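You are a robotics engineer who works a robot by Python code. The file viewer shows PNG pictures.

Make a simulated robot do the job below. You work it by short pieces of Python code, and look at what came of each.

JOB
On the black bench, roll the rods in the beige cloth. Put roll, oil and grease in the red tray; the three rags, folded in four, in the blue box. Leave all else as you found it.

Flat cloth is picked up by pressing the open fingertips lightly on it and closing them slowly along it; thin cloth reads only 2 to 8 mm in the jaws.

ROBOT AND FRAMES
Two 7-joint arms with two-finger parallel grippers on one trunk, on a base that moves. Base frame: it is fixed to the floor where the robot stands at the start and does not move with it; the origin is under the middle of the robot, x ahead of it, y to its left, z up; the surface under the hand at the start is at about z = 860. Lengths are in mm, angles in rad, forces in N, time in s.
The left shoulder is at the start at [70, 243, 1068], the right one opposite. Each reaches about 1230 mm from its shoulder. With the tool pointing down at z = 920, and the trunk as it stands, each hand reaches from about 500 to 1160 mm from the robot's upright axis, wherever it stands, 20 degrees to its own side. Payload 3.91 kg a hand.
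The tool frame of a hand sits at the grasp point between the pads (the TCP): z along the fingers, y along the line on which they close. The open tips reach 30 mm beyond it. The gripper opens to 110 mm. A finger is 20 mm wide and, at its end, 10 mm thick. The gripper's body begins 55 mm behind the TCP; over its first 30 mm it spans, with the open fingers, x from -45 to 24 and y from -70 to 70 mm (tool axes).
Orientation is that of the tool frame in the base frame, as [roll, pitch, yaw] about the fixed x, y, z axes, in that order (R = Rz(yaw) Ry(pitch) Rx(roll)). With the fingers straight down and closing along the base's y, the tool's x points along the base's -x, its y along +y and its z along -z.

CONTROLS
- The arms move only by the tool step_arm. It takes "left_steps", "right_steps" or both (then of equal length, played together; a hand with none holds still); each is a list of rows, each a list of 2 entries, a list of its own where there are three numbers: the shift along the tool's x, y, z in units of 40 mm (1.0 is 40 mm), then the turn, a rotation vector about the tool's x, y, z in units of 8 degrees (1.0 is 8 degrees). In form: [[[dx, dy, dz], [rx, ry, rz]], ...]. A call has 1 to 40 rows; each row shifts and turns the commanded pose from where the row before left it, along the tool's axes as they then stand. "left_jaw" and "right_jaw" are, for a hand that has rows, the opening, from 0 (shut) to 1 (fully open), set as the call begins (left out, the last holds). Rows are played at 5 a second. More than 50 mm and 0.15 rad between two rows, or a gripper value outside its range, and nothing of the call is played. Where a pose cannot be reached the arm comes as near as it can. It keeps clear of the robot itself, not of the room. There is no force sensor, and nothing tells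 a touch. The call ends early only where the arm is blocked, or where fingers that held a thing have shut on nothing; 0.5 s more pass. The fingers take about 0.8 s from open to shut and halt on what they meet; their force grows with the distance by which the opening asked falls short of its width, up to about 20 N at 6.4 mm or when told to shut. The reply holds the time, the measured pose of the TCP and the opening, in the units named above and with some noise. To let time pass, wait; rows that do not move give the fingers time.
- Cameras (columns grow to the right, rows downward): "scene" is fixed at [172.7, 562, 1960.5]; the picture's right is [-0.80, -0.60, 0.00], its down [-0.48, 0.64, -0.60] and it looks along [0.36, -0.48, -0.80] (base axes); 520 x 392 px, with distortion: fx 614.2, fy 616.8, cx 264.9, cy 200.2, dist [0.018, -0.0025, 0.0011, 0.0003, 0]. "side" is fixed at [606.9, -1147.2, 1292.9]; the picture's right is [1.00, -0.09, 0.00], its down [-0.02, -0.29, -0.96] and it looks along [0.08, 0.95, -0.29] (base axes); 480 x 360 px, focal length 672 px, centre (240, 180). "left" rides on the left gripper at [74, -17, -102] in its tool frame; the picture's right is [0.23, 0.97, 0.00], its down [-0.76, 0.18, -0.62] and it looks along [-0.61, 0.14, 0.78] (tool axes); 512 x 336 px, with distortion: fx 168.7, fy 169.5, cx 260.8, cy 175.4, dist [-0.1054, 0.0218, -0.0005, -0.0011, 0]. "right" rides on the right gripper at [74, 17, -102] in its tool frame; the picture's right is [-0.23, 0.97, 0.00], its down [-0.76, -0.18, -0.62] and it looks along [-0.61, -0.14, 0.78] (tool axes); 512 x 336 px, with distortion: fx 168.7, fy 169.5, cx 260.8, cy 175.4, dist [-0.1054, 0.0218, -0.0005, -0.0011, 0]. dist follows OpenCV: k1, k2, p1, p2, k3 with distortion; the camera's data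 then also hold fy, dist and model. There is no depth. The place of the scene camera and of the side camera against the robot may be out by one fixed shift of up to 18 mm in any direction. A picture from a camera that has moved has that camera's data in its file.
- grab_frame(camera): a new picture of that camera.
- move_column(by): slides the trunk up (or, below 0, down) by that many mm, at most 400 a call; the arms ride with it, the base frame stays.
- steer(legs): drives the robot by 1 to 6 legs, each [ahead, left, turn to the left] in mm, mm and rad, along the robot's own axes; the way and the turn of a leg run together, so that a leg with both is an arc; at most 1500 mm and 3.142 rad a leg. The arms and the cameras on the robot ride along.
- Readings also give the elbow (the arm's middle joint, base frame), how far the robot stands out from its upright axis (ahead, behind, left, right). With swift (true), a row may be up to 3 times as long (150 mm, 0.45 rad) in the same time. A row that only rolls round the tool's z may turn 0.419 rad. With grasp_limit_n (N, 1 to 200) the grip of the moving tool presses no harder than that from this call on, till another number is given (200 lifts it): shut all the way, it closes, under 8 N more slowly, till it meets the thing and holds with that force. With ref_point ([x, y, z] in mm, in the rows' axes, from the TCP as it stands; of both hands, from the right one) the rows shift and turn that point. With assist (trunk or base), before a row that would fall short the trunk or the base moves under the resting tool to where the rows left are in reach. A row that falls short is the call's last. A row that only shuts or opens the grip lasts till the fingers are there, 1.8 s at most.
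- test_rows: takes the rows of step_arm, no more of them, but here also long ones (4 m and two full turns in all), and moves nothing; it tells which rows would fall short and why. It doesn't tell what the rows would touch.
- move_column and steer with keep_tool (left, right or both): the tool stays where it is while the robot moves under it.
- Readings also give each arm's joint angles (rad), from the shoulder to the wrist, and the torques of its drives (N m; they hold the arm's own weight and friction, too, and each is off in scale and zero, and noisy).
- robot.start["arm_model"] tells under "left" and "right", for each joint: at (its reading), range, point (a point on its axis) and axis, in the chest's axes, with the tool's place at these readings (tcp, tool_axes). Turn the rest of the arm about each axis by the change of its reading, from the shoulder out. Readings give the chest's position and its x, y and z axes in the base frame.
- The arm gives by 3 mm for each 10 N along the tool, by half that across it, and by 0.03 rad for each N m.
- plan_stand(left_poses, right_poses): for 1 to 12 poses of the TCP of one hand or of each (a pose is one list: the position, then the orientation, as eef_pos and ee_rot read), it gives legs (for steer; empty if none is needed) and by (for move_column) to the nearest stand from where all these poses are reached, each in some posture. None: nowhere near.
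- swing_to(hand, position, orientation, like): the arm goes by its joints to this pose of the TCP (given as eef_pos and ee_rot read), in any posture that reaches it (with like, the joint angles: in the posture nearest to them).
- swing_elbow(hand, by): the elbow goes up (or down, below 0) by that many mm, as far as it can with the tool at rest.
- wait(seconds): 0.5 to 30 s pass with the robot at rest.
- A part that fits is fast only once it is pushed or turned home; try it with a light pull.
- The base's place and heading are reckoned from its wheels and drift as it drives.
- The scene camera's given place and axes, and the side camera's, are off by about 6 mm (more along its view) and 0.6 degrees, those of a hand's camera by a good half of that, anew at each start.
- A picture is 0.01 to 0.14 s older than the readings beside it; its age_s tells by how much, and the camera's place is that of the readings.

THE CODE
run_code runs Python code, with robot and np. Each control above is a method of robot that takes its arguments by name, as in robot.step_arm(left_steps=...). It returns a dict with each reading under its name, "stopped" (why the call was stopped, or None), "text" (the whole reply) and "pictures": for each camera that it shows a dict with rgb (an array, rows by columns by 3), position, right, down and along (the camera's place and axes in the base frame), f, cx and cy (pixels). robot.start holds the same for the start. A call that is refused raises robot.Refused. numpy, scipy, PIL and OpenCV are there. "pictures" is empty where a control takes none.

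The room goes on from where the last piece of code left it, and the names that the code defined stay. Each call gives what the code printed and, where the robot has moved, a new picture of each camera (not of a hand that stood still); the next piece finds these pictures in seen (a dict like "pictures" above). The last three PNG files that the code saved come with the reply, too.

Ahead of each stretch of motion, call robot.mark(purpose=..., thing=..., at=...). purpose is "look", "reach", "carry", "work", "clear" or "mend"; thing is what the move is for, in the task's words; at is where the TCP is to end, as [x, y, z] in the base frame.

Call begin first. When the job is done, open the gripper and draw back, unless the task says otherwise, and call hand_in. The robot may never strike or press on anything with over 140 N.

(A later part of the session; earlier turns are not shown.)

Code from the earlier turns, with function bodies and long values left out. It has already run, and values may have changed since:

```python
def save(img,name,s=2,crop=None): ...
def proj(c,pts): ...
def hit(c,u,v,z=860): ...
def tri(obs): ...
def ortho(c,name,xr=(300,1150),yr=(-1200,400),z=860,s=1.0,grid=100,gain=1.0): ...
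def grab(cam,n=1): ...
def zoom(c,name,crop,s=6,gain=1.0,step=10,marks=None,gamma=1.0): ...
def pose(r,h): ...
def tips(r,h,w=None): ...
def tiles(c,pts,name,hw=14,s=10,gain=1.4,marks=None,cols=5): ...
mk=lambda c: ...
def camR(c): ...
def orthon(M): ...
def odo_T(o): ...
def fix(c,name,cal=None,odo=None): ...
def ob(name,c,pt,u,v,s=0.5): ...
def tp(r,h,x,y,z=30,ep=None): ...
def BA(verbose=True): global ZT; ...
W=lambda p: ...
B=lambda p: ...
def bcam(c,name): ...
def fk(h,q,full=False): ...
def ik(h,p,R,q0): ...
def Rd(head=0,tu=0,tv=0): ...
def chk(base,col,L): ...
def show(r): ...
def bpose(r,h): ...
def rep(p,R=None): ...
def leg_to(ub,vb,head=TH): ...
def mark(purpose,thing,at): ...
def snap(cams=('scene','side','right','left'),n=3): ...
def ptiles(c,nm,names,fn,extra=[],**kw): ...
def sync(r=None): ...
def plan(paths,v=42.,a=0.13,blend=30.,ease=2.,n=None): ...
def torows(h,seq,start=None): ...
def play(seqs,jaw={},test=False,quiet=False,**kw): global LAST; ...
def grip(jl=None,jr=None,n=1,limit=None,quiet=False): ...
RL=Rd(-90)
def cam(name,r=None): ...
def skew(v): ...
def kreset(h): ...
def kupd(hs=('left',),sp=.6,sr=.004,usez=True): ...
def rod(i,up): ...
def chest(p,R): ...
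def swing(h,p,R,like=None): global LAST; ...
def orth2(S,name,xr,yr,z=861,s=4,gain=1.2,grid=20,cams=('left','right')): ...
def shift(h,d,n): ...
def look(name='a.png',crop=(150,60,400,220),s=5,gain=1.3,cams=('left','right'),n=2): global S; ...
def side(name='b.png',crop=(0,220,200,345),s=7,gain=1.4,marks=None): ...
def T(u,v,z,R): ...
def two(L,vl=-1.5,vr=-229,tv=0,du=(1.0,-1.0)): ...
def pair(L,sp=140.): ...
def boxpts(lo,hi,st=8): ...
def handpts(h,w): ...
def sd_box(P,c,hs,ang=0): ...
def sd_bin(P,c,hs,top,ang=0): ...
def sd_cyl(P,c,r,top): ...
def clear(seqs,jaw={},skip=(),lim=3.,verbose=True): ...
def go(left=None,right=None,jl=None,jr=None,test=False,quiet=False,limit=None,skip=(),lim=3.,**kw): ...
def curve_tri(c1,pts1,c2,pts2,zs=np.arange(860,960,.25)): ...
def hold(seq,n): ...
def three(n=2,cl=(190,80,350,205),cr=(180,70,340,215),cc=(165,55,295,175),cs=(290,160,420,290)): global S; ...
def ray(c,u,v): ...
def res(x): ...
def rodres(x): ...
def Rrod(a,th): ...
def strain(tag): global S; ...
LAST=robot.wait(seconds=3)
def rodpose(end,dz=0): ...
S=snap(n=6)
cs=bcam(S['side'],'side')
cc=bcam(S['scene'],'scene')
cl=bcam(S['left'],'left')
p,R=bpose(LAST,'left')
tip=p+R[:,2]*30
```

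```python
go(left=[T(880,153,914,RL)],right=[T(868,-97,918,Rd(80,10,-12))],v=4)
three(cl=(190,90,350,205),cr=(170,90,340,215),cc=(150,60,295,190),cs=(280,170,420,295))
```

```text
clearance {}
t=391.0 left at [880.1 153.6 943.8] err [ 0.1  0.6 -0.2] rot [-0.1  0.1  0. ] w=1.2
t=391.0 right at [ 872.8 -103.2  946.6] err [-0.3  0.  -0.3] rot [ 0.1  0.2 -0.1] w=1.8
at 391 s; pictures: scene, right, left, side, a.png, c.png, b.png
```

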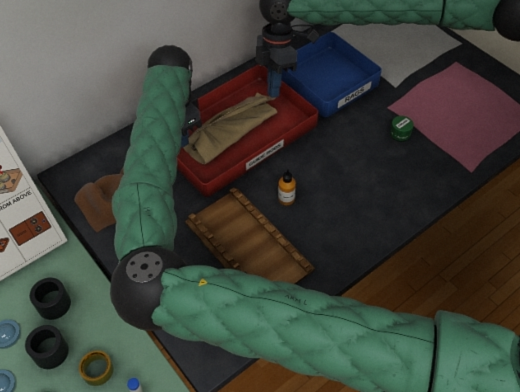

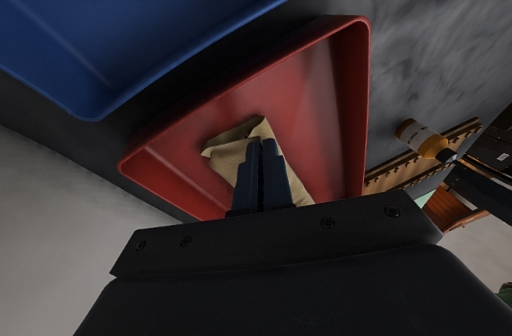

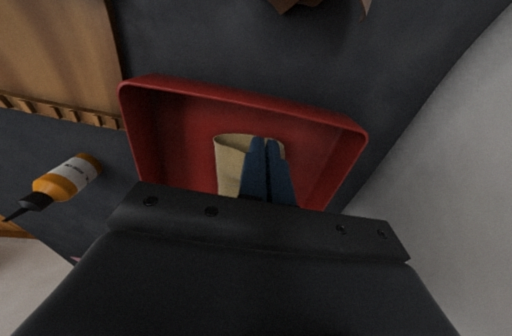

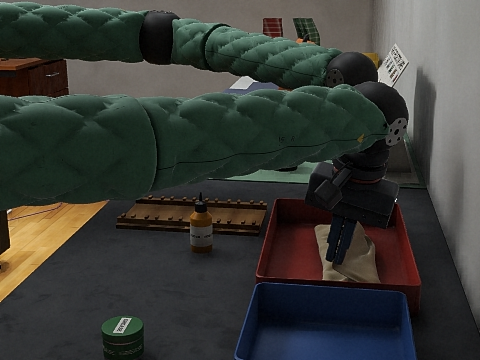

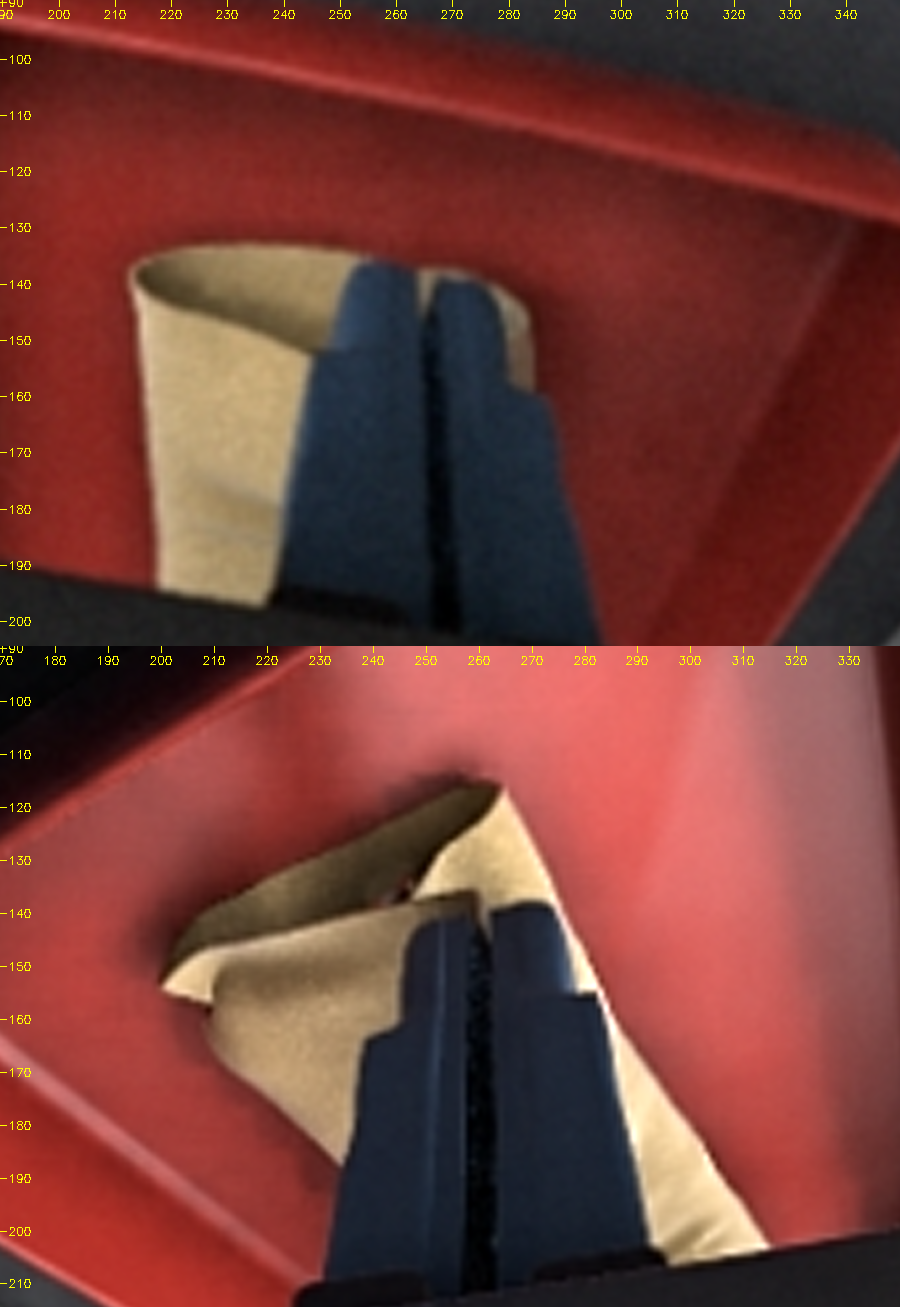

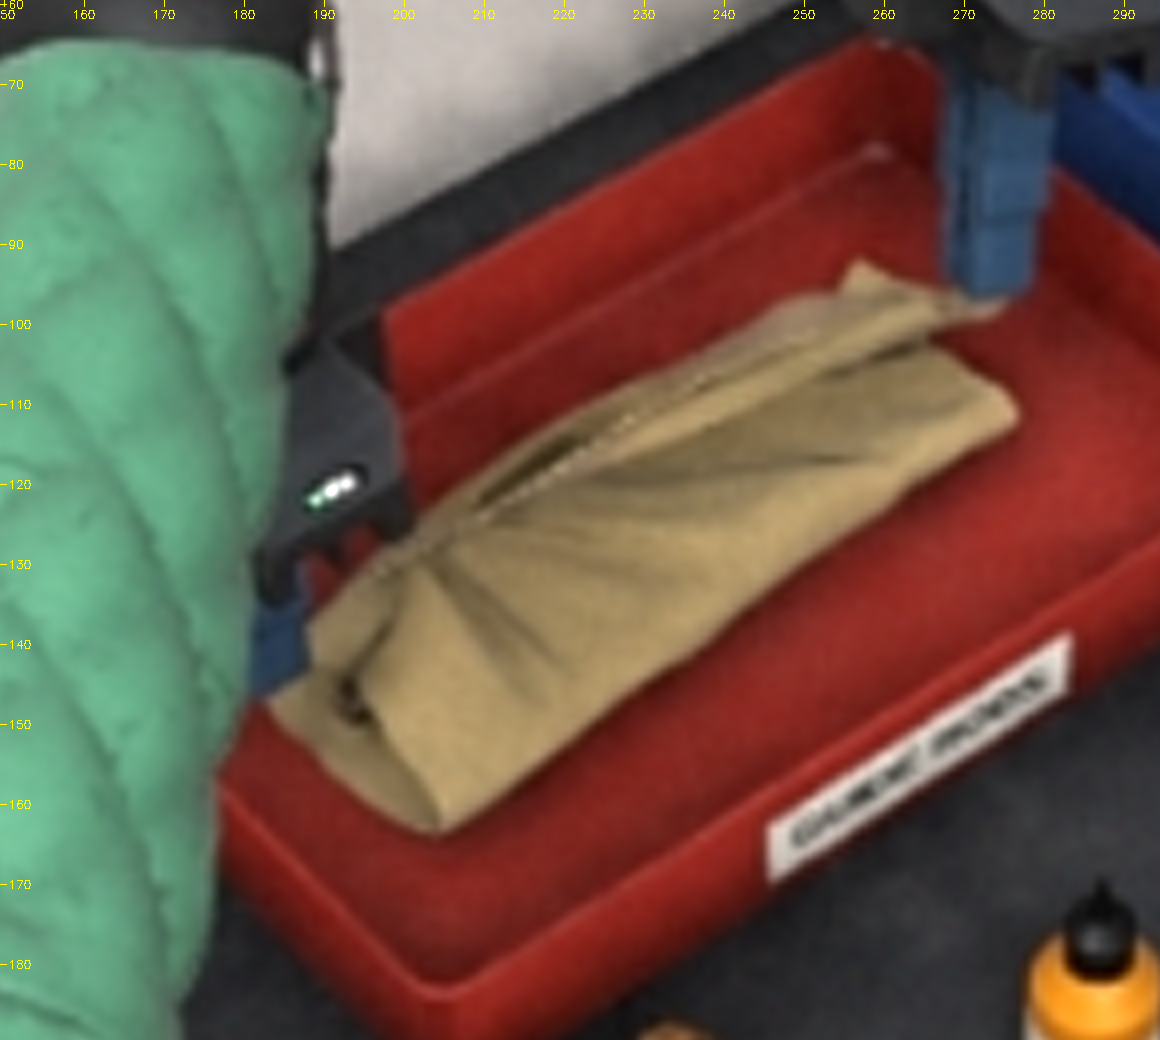

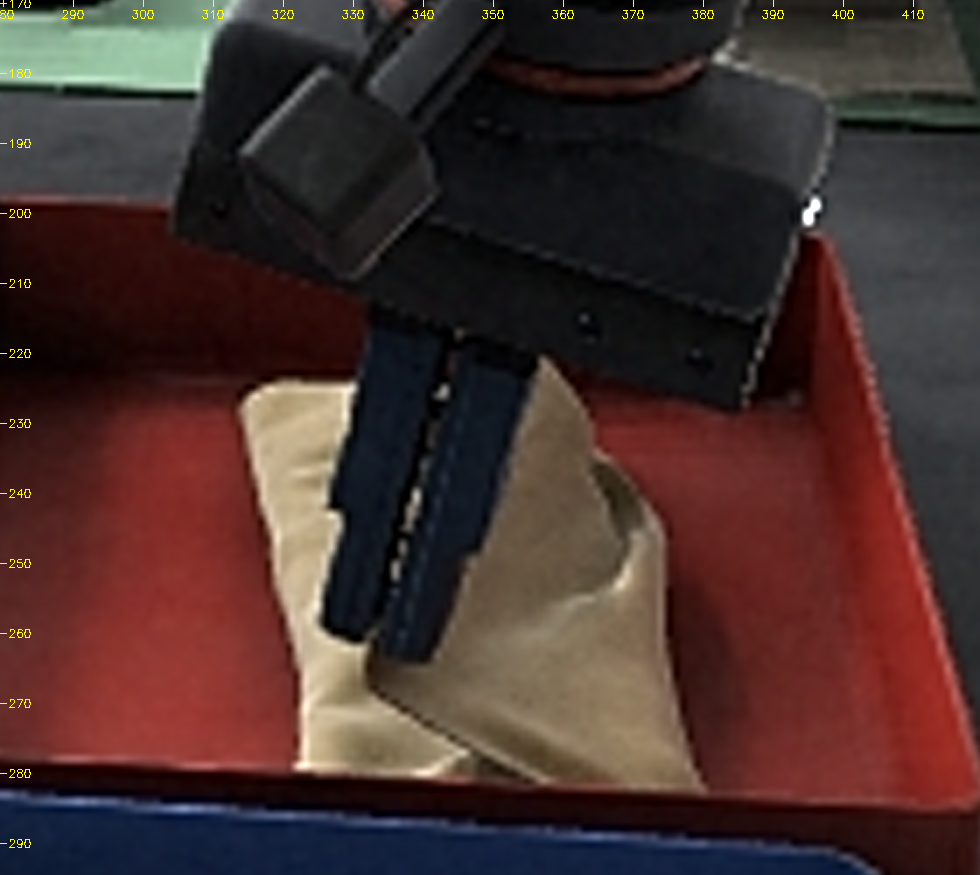

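```python
mark('work','beige cloth',(854,-96,915))
go(left=[T(874,151,904,RL),T(868,149,890,RL)],right=[T(855,-94,903,Rd(82,14,-12)),T(846,-91,885,Rd(84,20,-12))],v=7,blend=8)
three(cl=(190,90,350,205),cr=(170,90,340,215),cc=(150,60,295,190),cs=(280,170,420,295))
```

```text
clearance {}
t=392.9 left at [867.5 149.1 920.2] err [-0.5  0.1  0.2] rot [-0.   0.1  0. ] w=1.2
t=392.9 right at [856.  -97.5 912.9] err [-0.  -0.2  0.3] rot [ 0.1 -0.  -0.1] w=1.8
at 394 s; pictures: scene, right, left, side, a.png, c.png, b.png
```

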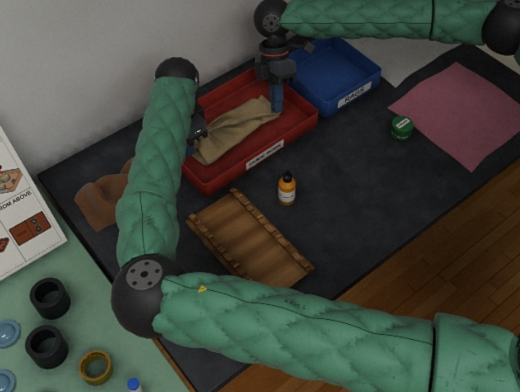

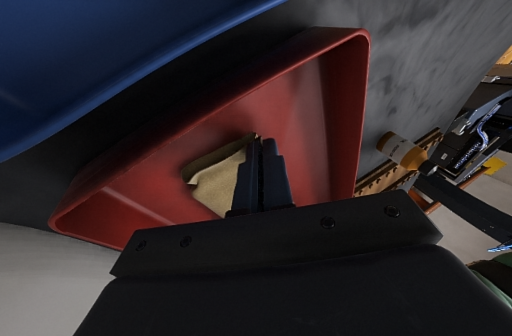

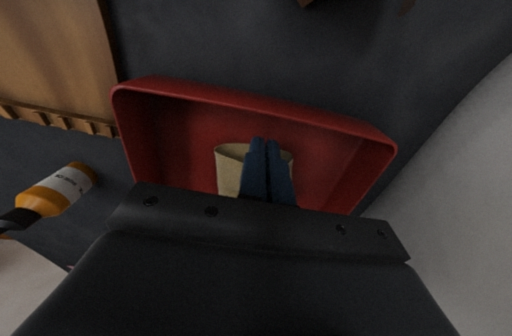

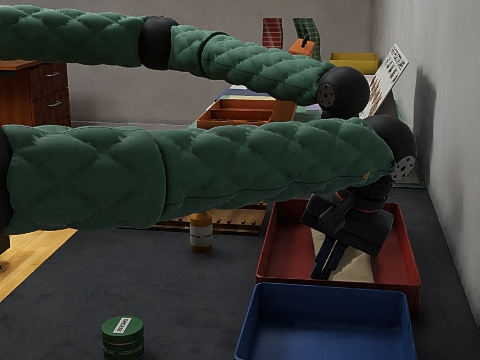

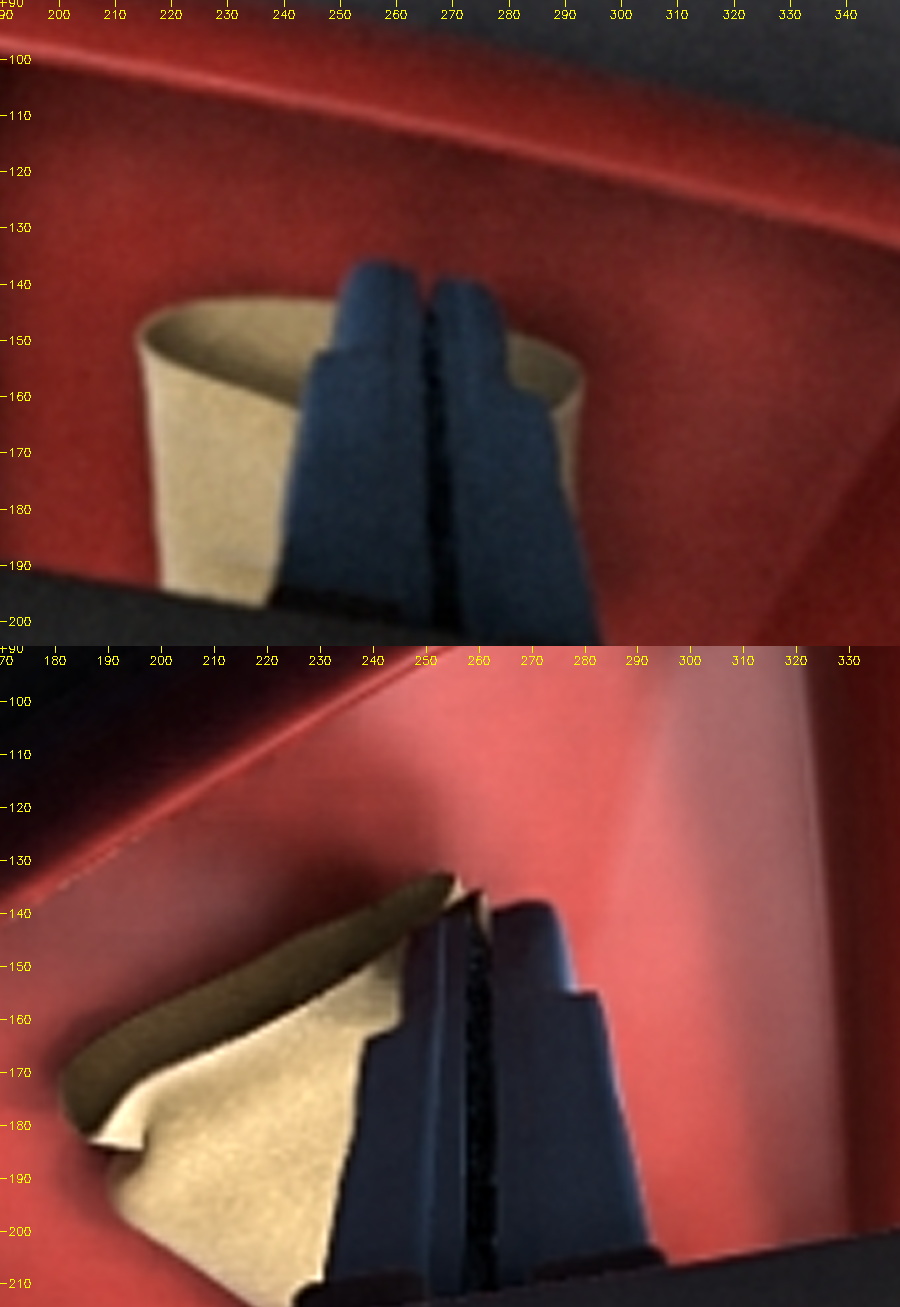

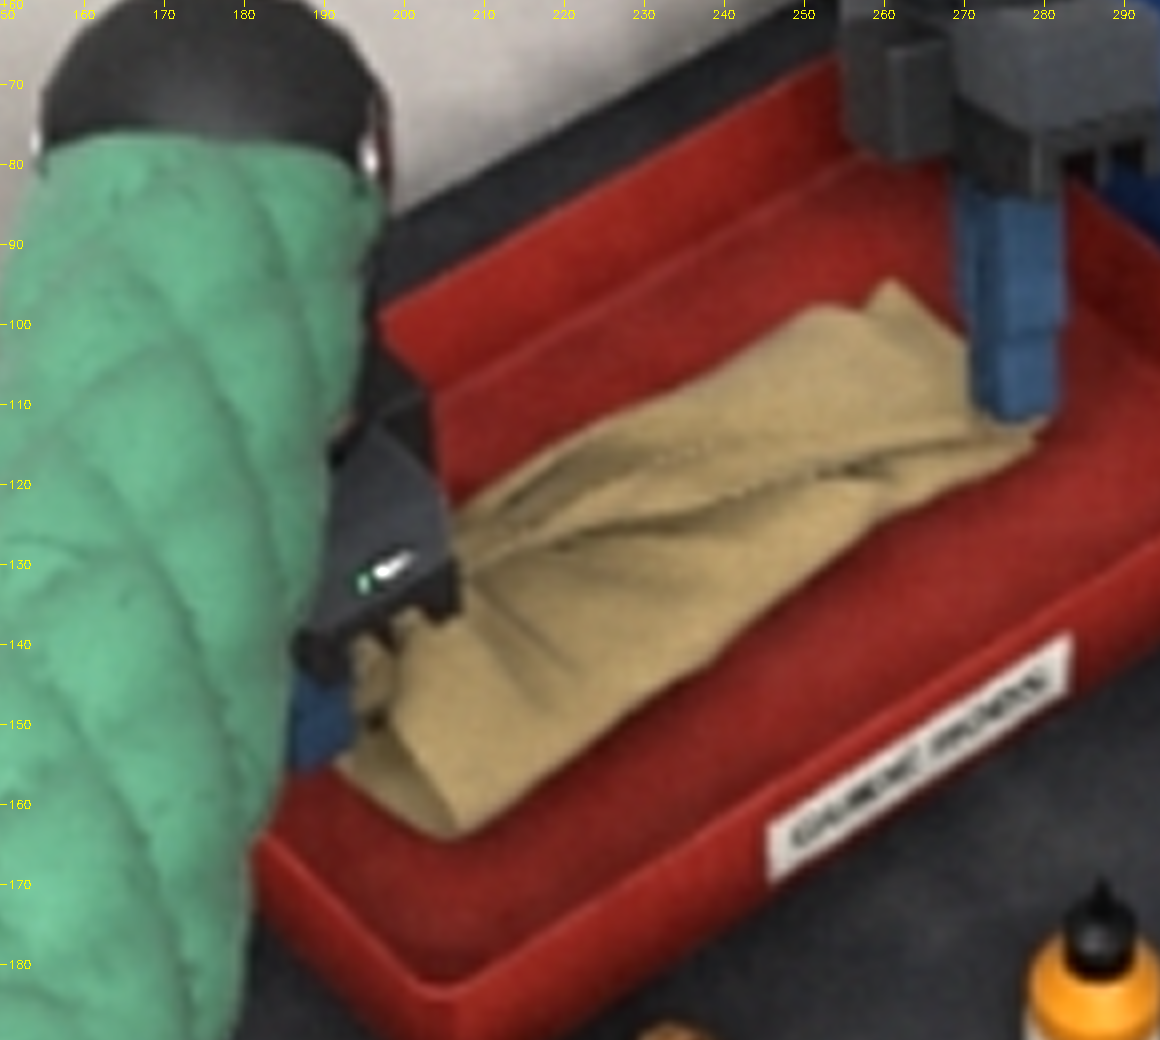

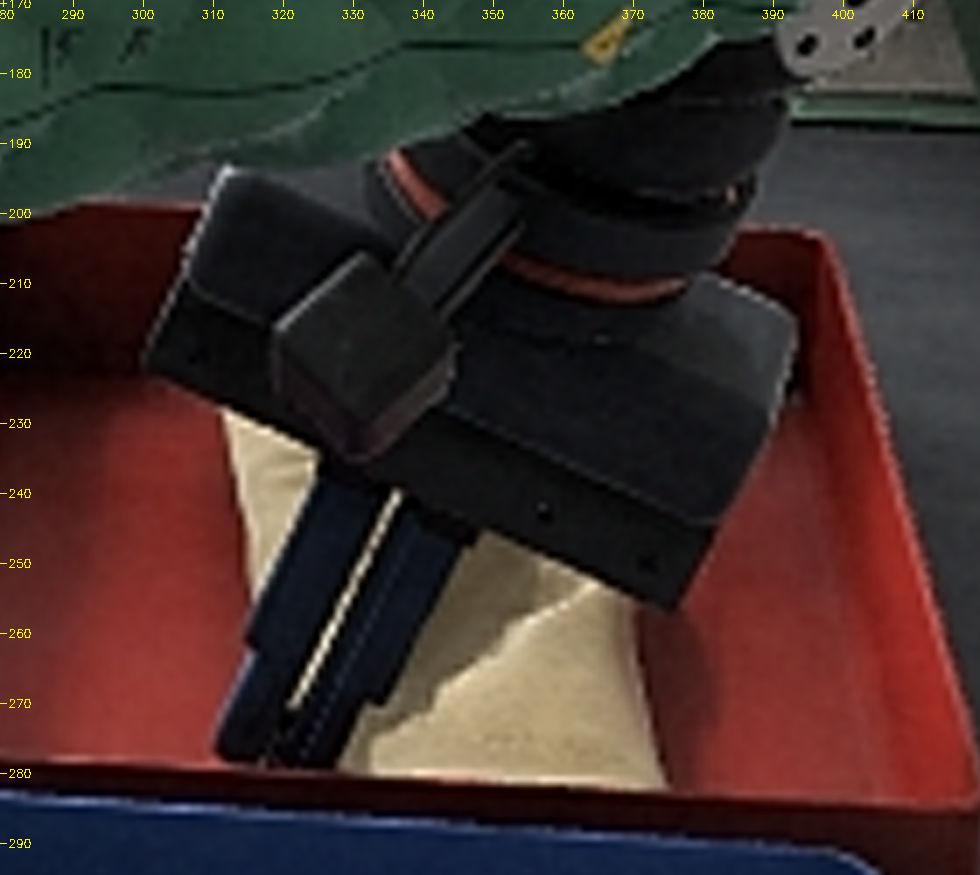

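```python
mark('clear','beige cloth',(850,-125,985))
grip(jl=16,jr=16,quiet=True)
go(left=[T(868,156,903,RL),T(866,165,930,RL),T(860,175,960,RL)],right=[T(850,-101,897,Rd(84,18,-12)),T(853,-112,925,Rd(87,8,-8)),T(850,-125,955,Rd(90,0,-5))],v=18,blend=10)
S=snap(n=5)
cr=bcam(S['right'],'right'); cs=bcam(S['side'],'side'); cc=bcam(S['scene'],'scene'); cl=bcam(S['left'],'left')
zoom(cs,'b.png',(290,200,400,295),s=10,gain=1.6,gamma=0.8)
zoom(cc,'c.png',(175,80,295,180),s=9,gain=1.5)
look('a.png',(200,110,330,215),s=7,gain=1.5)
```

```text
clearance {('left', 'tray'): (16.4, 2)}
t=398.4 left at [859.9 175.3 991.7] err [-0.1  0.3  1.7] rot [-0.1  0.   0. ] w=16.2
t=398.4 right at [ 850.  -127.9  987.5] err [-0.  -0.3  2.6] rot [ 0.2 -0.1 -0.4] w=15.8
at 400 s; pictures: scene, right, left, side, b.png, c.png, a.png
```

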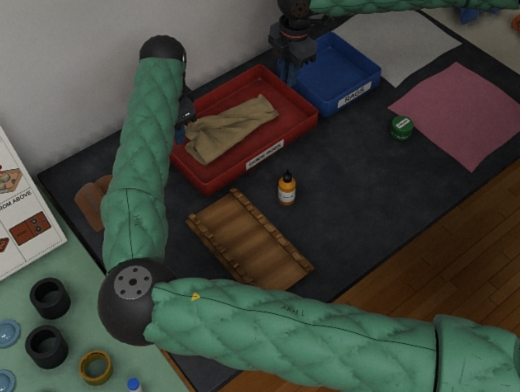

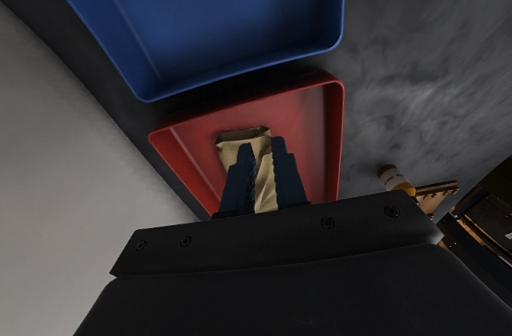

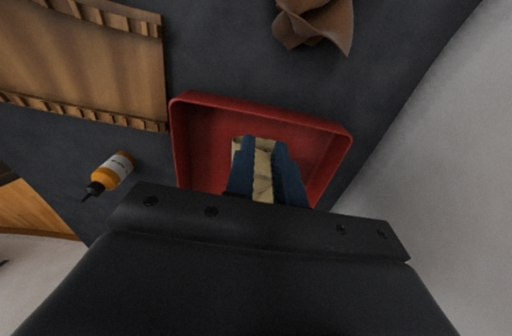

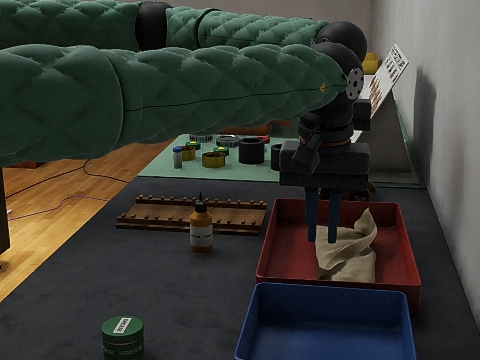

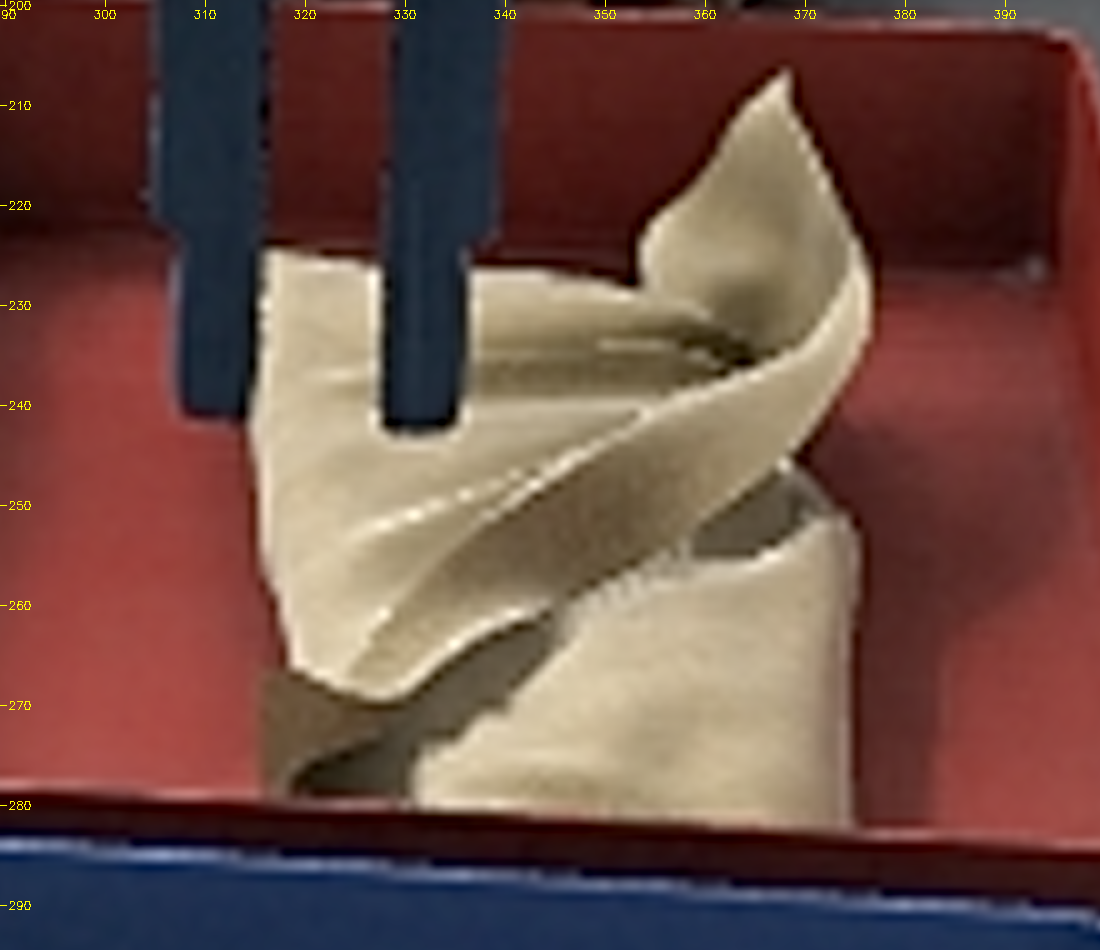

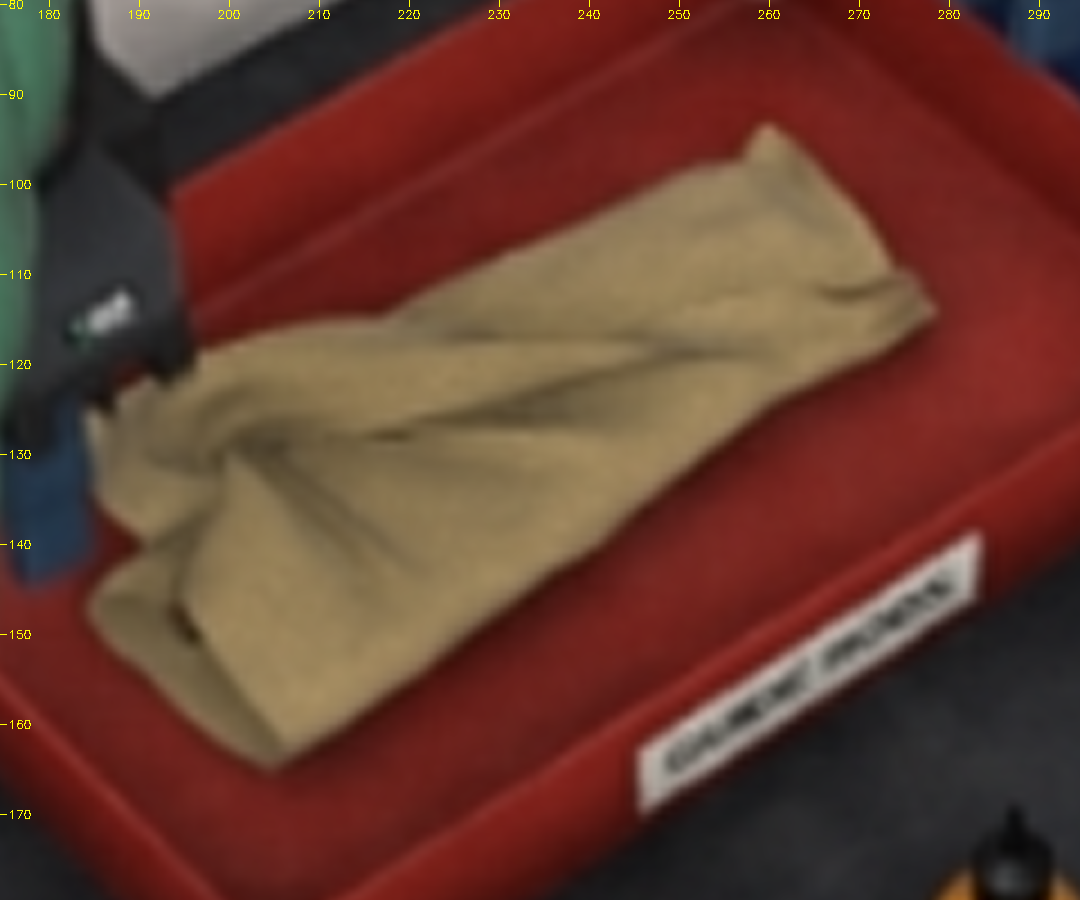

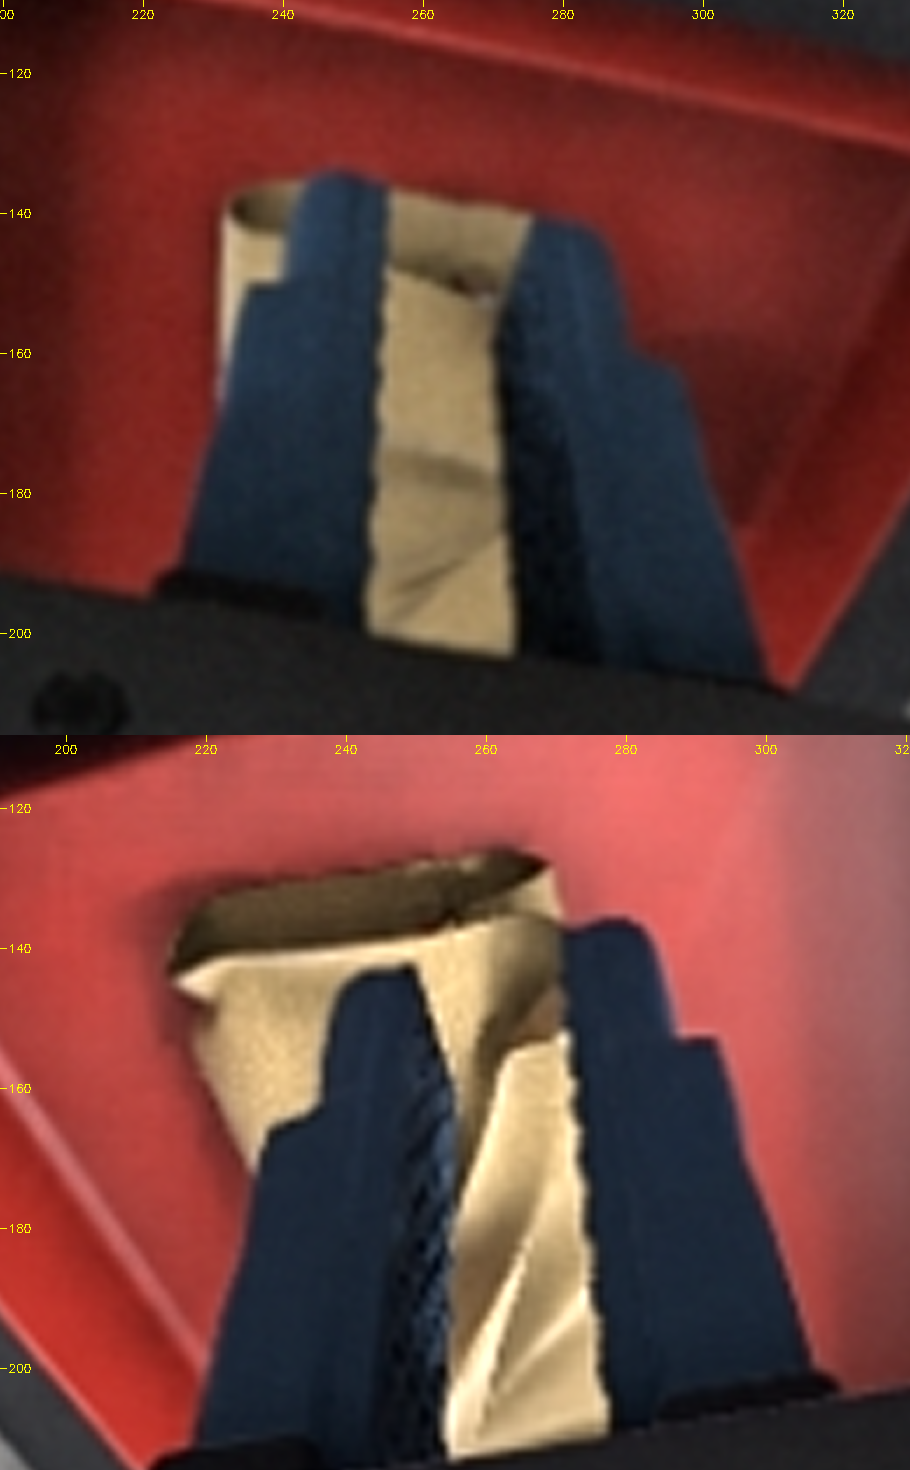

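```python
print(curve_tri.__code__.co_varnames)
e_sc=[(190,122),(196,119),(205,115.5),(217,115),(226,116),(236,117),(246,117.5)]
e_sd=[(368,207),(373,218),(376.5,227),(376,233),(372,240),(367,246),(358,253),(346,260),(335,265),(329,270)]
print(np.round(np.array([np.r_[x[0],x[1]] if isinstance(x,tuple) else x for x in curve_tri(cc,e_sc,cs,e_sd)]),1))
r_sc=[(205,128),(212,128),(220,127),(228,125),(235,122.5),(243,120),(250,118.5)]
r_sd=[(370,234),(366,236),(355,240),(345,246),(335,254),(325,267),(322,272)]
print(np.round(np.array([np.r_[x[0],x[1]] if isinstance(x,tuple) else x for x in curve_tri(cc,r_sc,cs,r_sd)]),1))
print('corner',tri([(cc,184,126),(cs,368,207)]))
f_sc=[(222,113),(232,107),(242,102),(252,97.5)]
f_sd=[(368,246),(375,253),(375,265),(375,282)]
print(np.round(np.array([np.r_[x[0],x[1]] if isinstance(x,tuple) else x for x in curve_tri(cc,f_sc,cs,f_sd)]),1))
ortho(cc,'c.png',xr=(780,990),yr=(-140,200),z=878,s=3.5,grid=20,gain=1.3)
```

```text
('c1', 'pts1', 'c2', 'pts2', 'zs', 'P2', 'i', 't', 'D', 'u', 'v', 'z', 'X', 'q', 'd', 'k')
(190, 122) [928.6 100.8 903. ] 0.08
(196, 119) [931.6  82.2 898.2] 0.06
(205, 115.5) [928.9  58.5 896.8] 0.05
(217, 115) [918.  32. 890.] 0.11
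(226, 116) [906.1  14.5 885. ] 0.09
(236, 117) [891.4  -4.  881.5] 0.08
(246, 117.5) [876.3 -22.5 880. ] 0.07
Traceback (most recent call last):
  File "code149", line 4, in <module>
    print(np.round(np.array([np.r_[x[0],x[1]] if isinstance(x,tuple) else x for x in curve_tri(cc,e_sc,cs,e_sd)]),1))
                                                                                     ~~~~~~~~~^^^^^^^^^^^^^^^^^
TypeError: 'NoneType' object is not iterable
at 400 s; pictures: none, as the robot has not moved
```

```python
r_sc=[(205,128),(212,128),(220,127),(228,125),(235,122.5),(243,120),(250,118.5)]
r_sd=[(370,234),(366,236),(355,240),(345,246),(335,254),(325,267),(322,272)]
curve_tri(cc,r_sc,cs,r_sd)
print('corner',tri([(cc,184,126),(cs,368,207)]))
f_sc=[(222,113),(232,107),(242,102),(252,97.5)]
f_sd=[(368,246),(375,253),(375,265),(375,282)]
curve_tri(cc,f_sc,cs,f_sd)
ortho(cc,'c.png',xr=(780,990),yr=(-140,200),z=878,s=3.5,grid=20,gain=1.3)
```

```text
(205, 128) [907.5  75.  883. ] 0.12
(212, 128) [897.1  62.3 883.2] 0.08
(220, 127) [887.9  45.8 883.2] 0.1
(228, 125) [880.1  28.  884.8] 0.07
(235, 122.5) [874.8  11.3 886.5] 0.06
(243, 120) [868.2  -7.5 888. ] 0.13
(250, 118.5) [862.6 -24.1 886.8] 0.04
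corner (array([916.3, 125.6, 918.5]), [1.891397687019353, 1.8913976870191798])
(222, 113) [928.3  10.7 874.8] 0.06
(232, 107) [927.2 -18.8 877.2] 0.11
(242, 102) [926.5 -48.8 876. ] 0.03
(252, 97.5) [923.7 -77.8 875.5] 1.58
at 400 s; pictures: c.png
```

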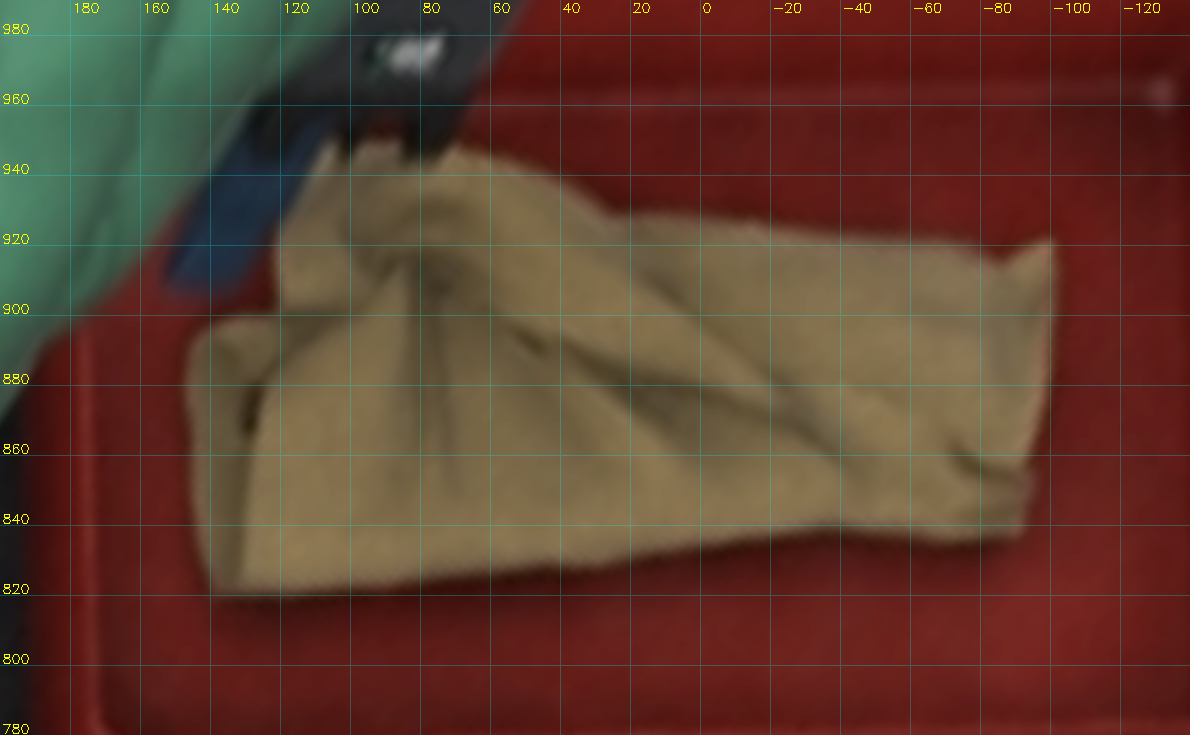

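```python
kupd(['left','right'])
Rs=Rd(0,0,-2.5)
mark('work','beige cloth',(866,68,915))
P=[T(900,130,965,Rd(-55,0,-1)),T(945,75,945,Rd(-8,0,-2)),T(952,68,915,Rs),T(951,68,887,Rs),T(935,68,885.5,Rs),T(900,68,885.5,Rs),T(866,66,885.5,Rs)]
go(left=P,jl=55,v=[28,28,20,14,10,10,10],a=0.14,blend=8,skip=('tray',),test=True)
```

```text
clearance {}
25 rows: every row is in reach
at 400 s; pictures: scene, side
```

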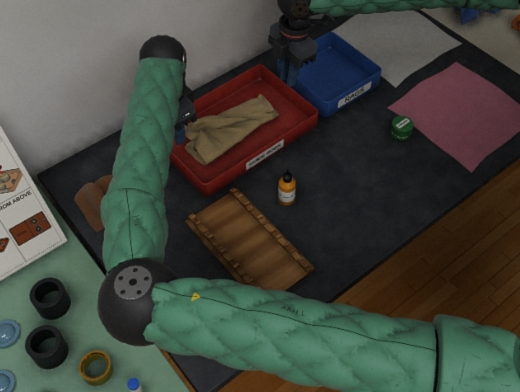

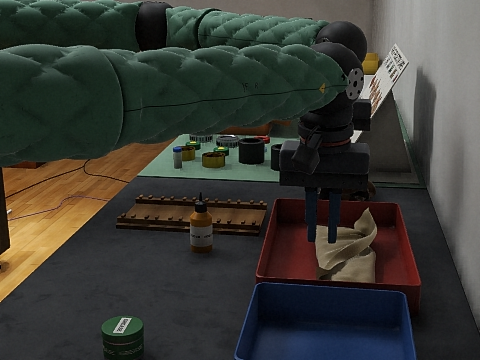

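```python
Rs=Rd(0,0,-10)
P=[T(900,130,965,Rd(-55,0,-3)),T(945,78,948,Rd(-8,0,-8)),T(952,72,920,Rs),T(951,72,893,Rs),T(935,72,891,Rs),T(890,72,891,Rs)]
go(left=P,jl=55,v=[28,28,20,14,10,10],a=0.14,blend=8,skip=('tray',))
three(cl=(170,40,380,205),cr=(170,90,340,215),cc=(150,60,295,190),cs=(280,170,420,295))
```

```text
clearance {}
t=404.2 left at [889.5  67.7 920.4] err [-0.5  1.  -0.1] rot [ 0.1  0.3 -0.2] w=55.2
at 406 s; pictures: scene, left, side, a.png, c.png, b.png
```

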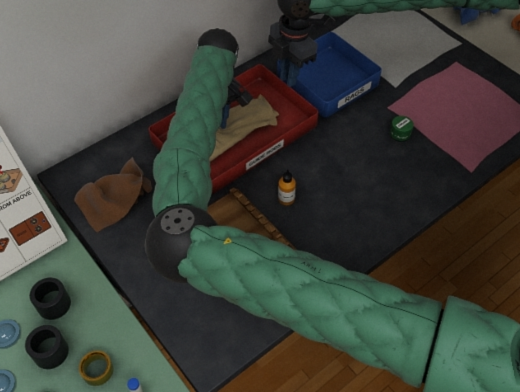

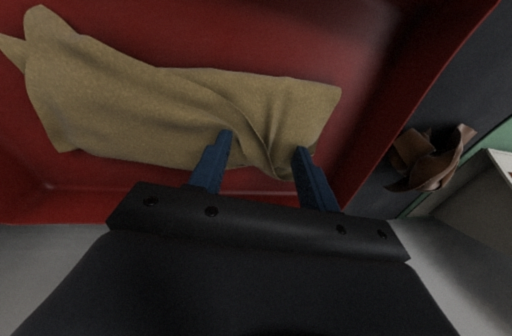

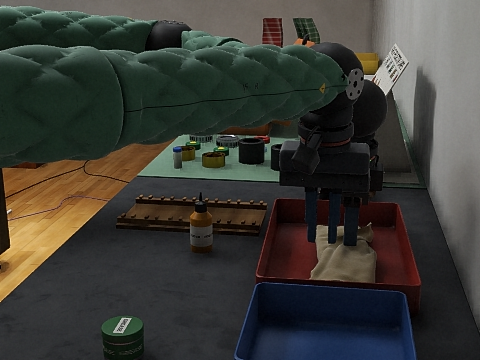

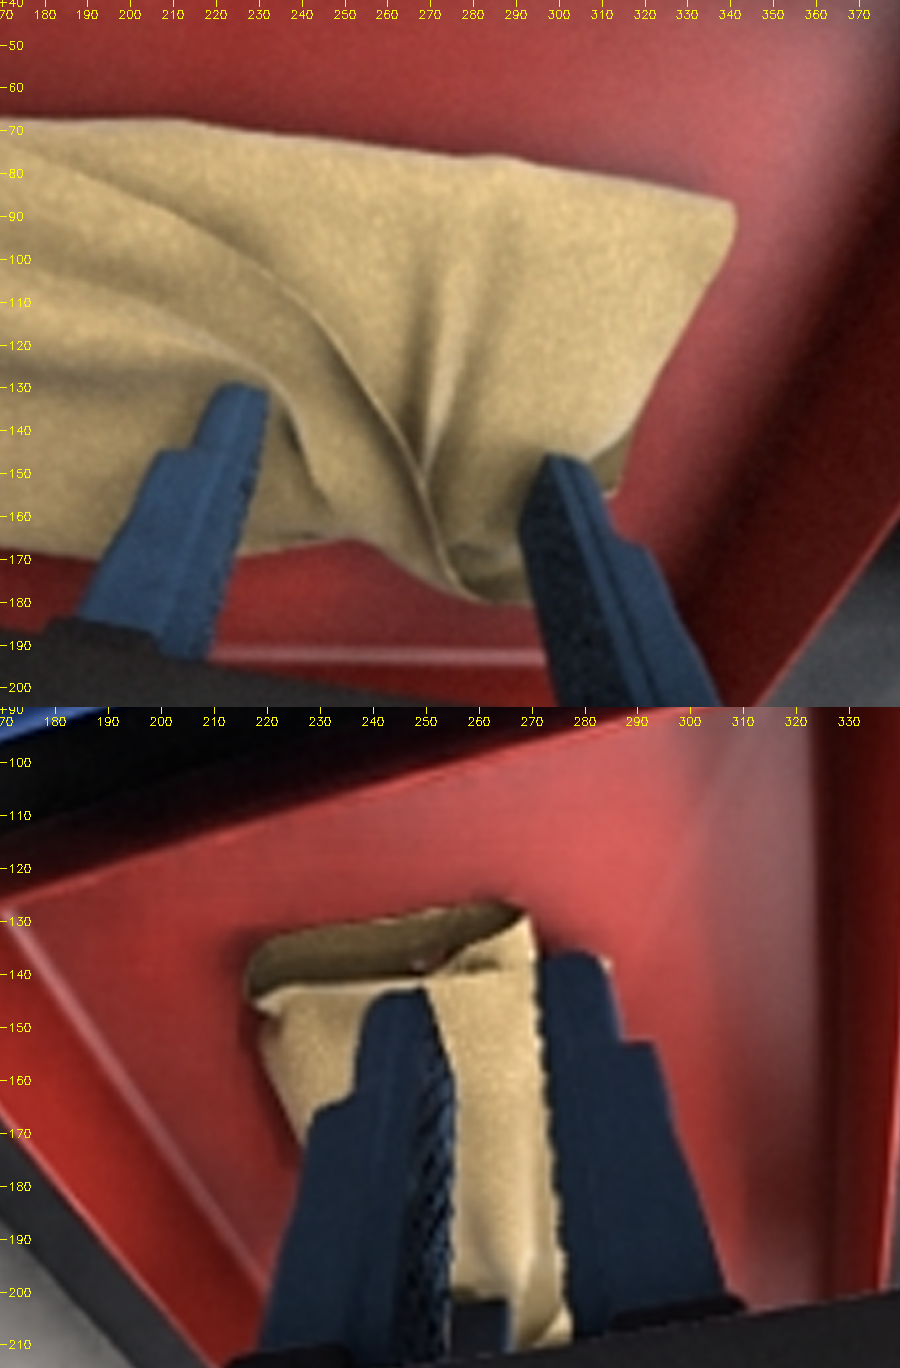

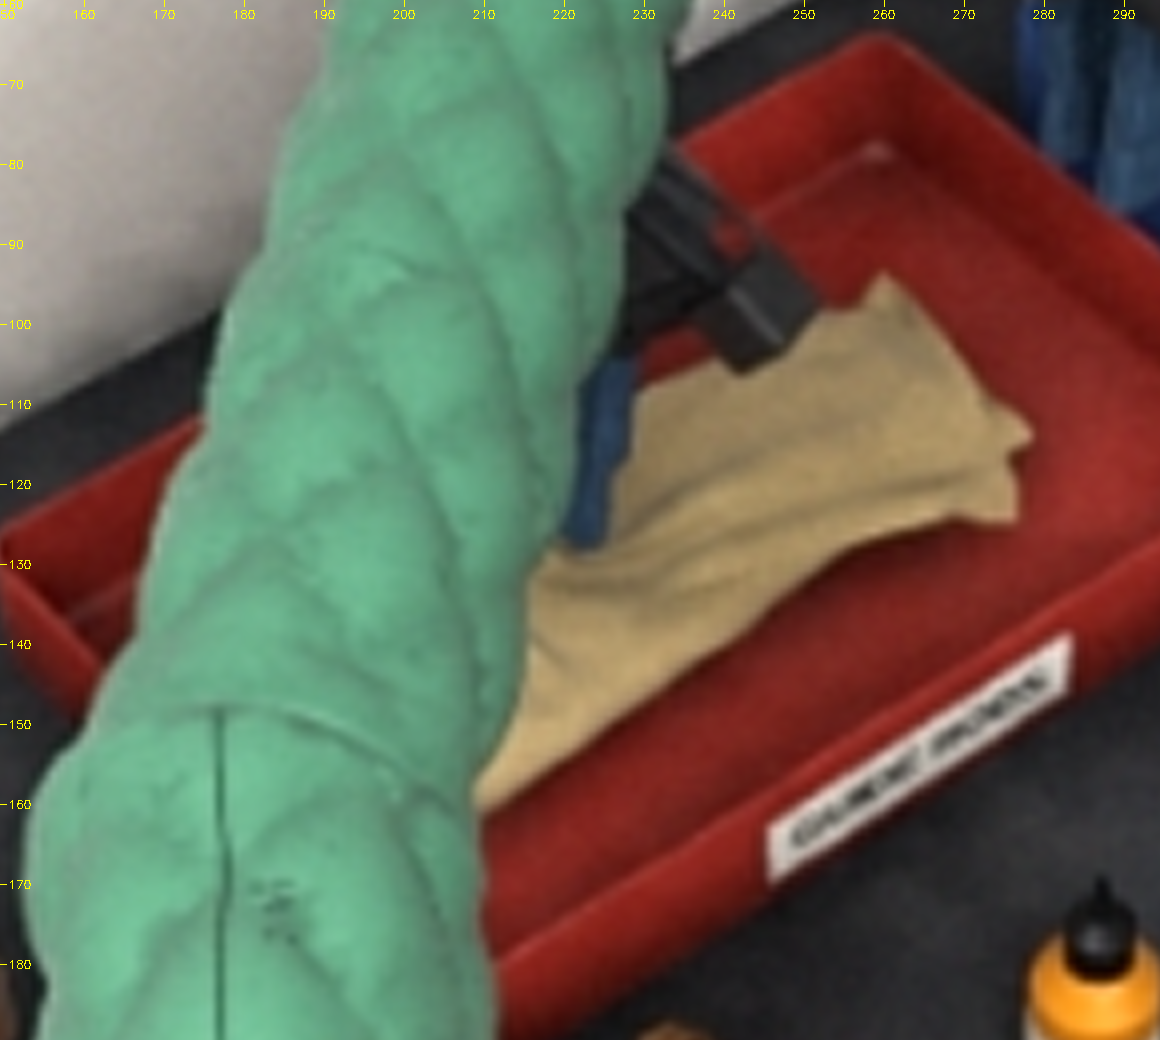

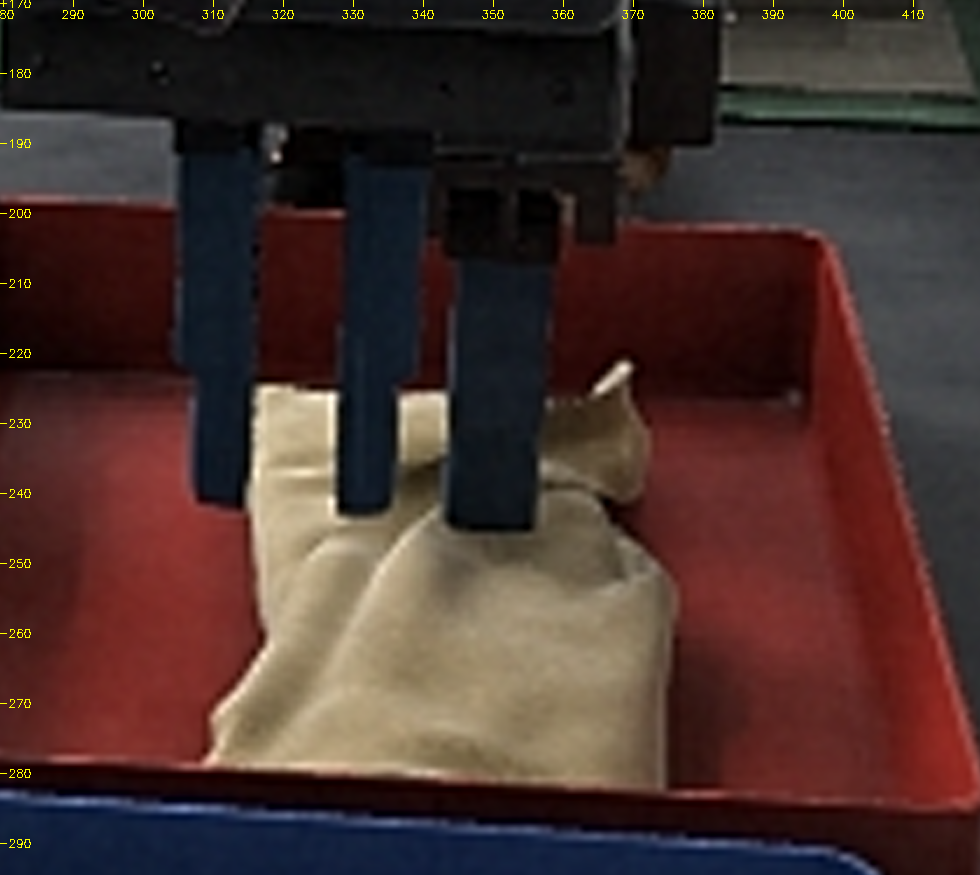

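```python
go(left=[T(880,72,890,Rs),T(876,72,887,Rs)],v=6,skip=('tray',))
mark('clear','beige cloth',(850,60,985))
go(left=[T(876,72,905,Rs),T(872,66,935,Rd(0,0,-5)),T(860,55,965,Rd(0,0,0))],v=22,blend=10)
S=snap(n=5)
cr=bcam(S['right'],'right'); cs=bcam(S['side'],'side'); cc=bcam(S['scene'],'scene'); cl=bcam(S['left'],'left')
zoom(cs,'b.png',(290,200,400,295),s=10,gain=1.6,gamma=0.8)
ortho(cl,'a.png',xr=(780,990),yr=(-140,200),z=880,s=3.5,grid=20,gain=1.5)
zoom(cl,'c.png',(90,50,350,190),s=4.5,gain=1.5)
```

```text
clearance {}
t=407.8 left at [875.1  66.7 916.4] err [-0.9 -0.1 -0.1] rot [ 0.1  0.3 -0.2] w=55.2
clearance {}
t=409.6 left at [859.9  55.1 994.5] err [-0.1  0.1 -0.5] rot [ 0.3  0.1 -0.3] w=55.2
at 410 s; pictures: scene, left, side, b.png, a.png, c.png
```

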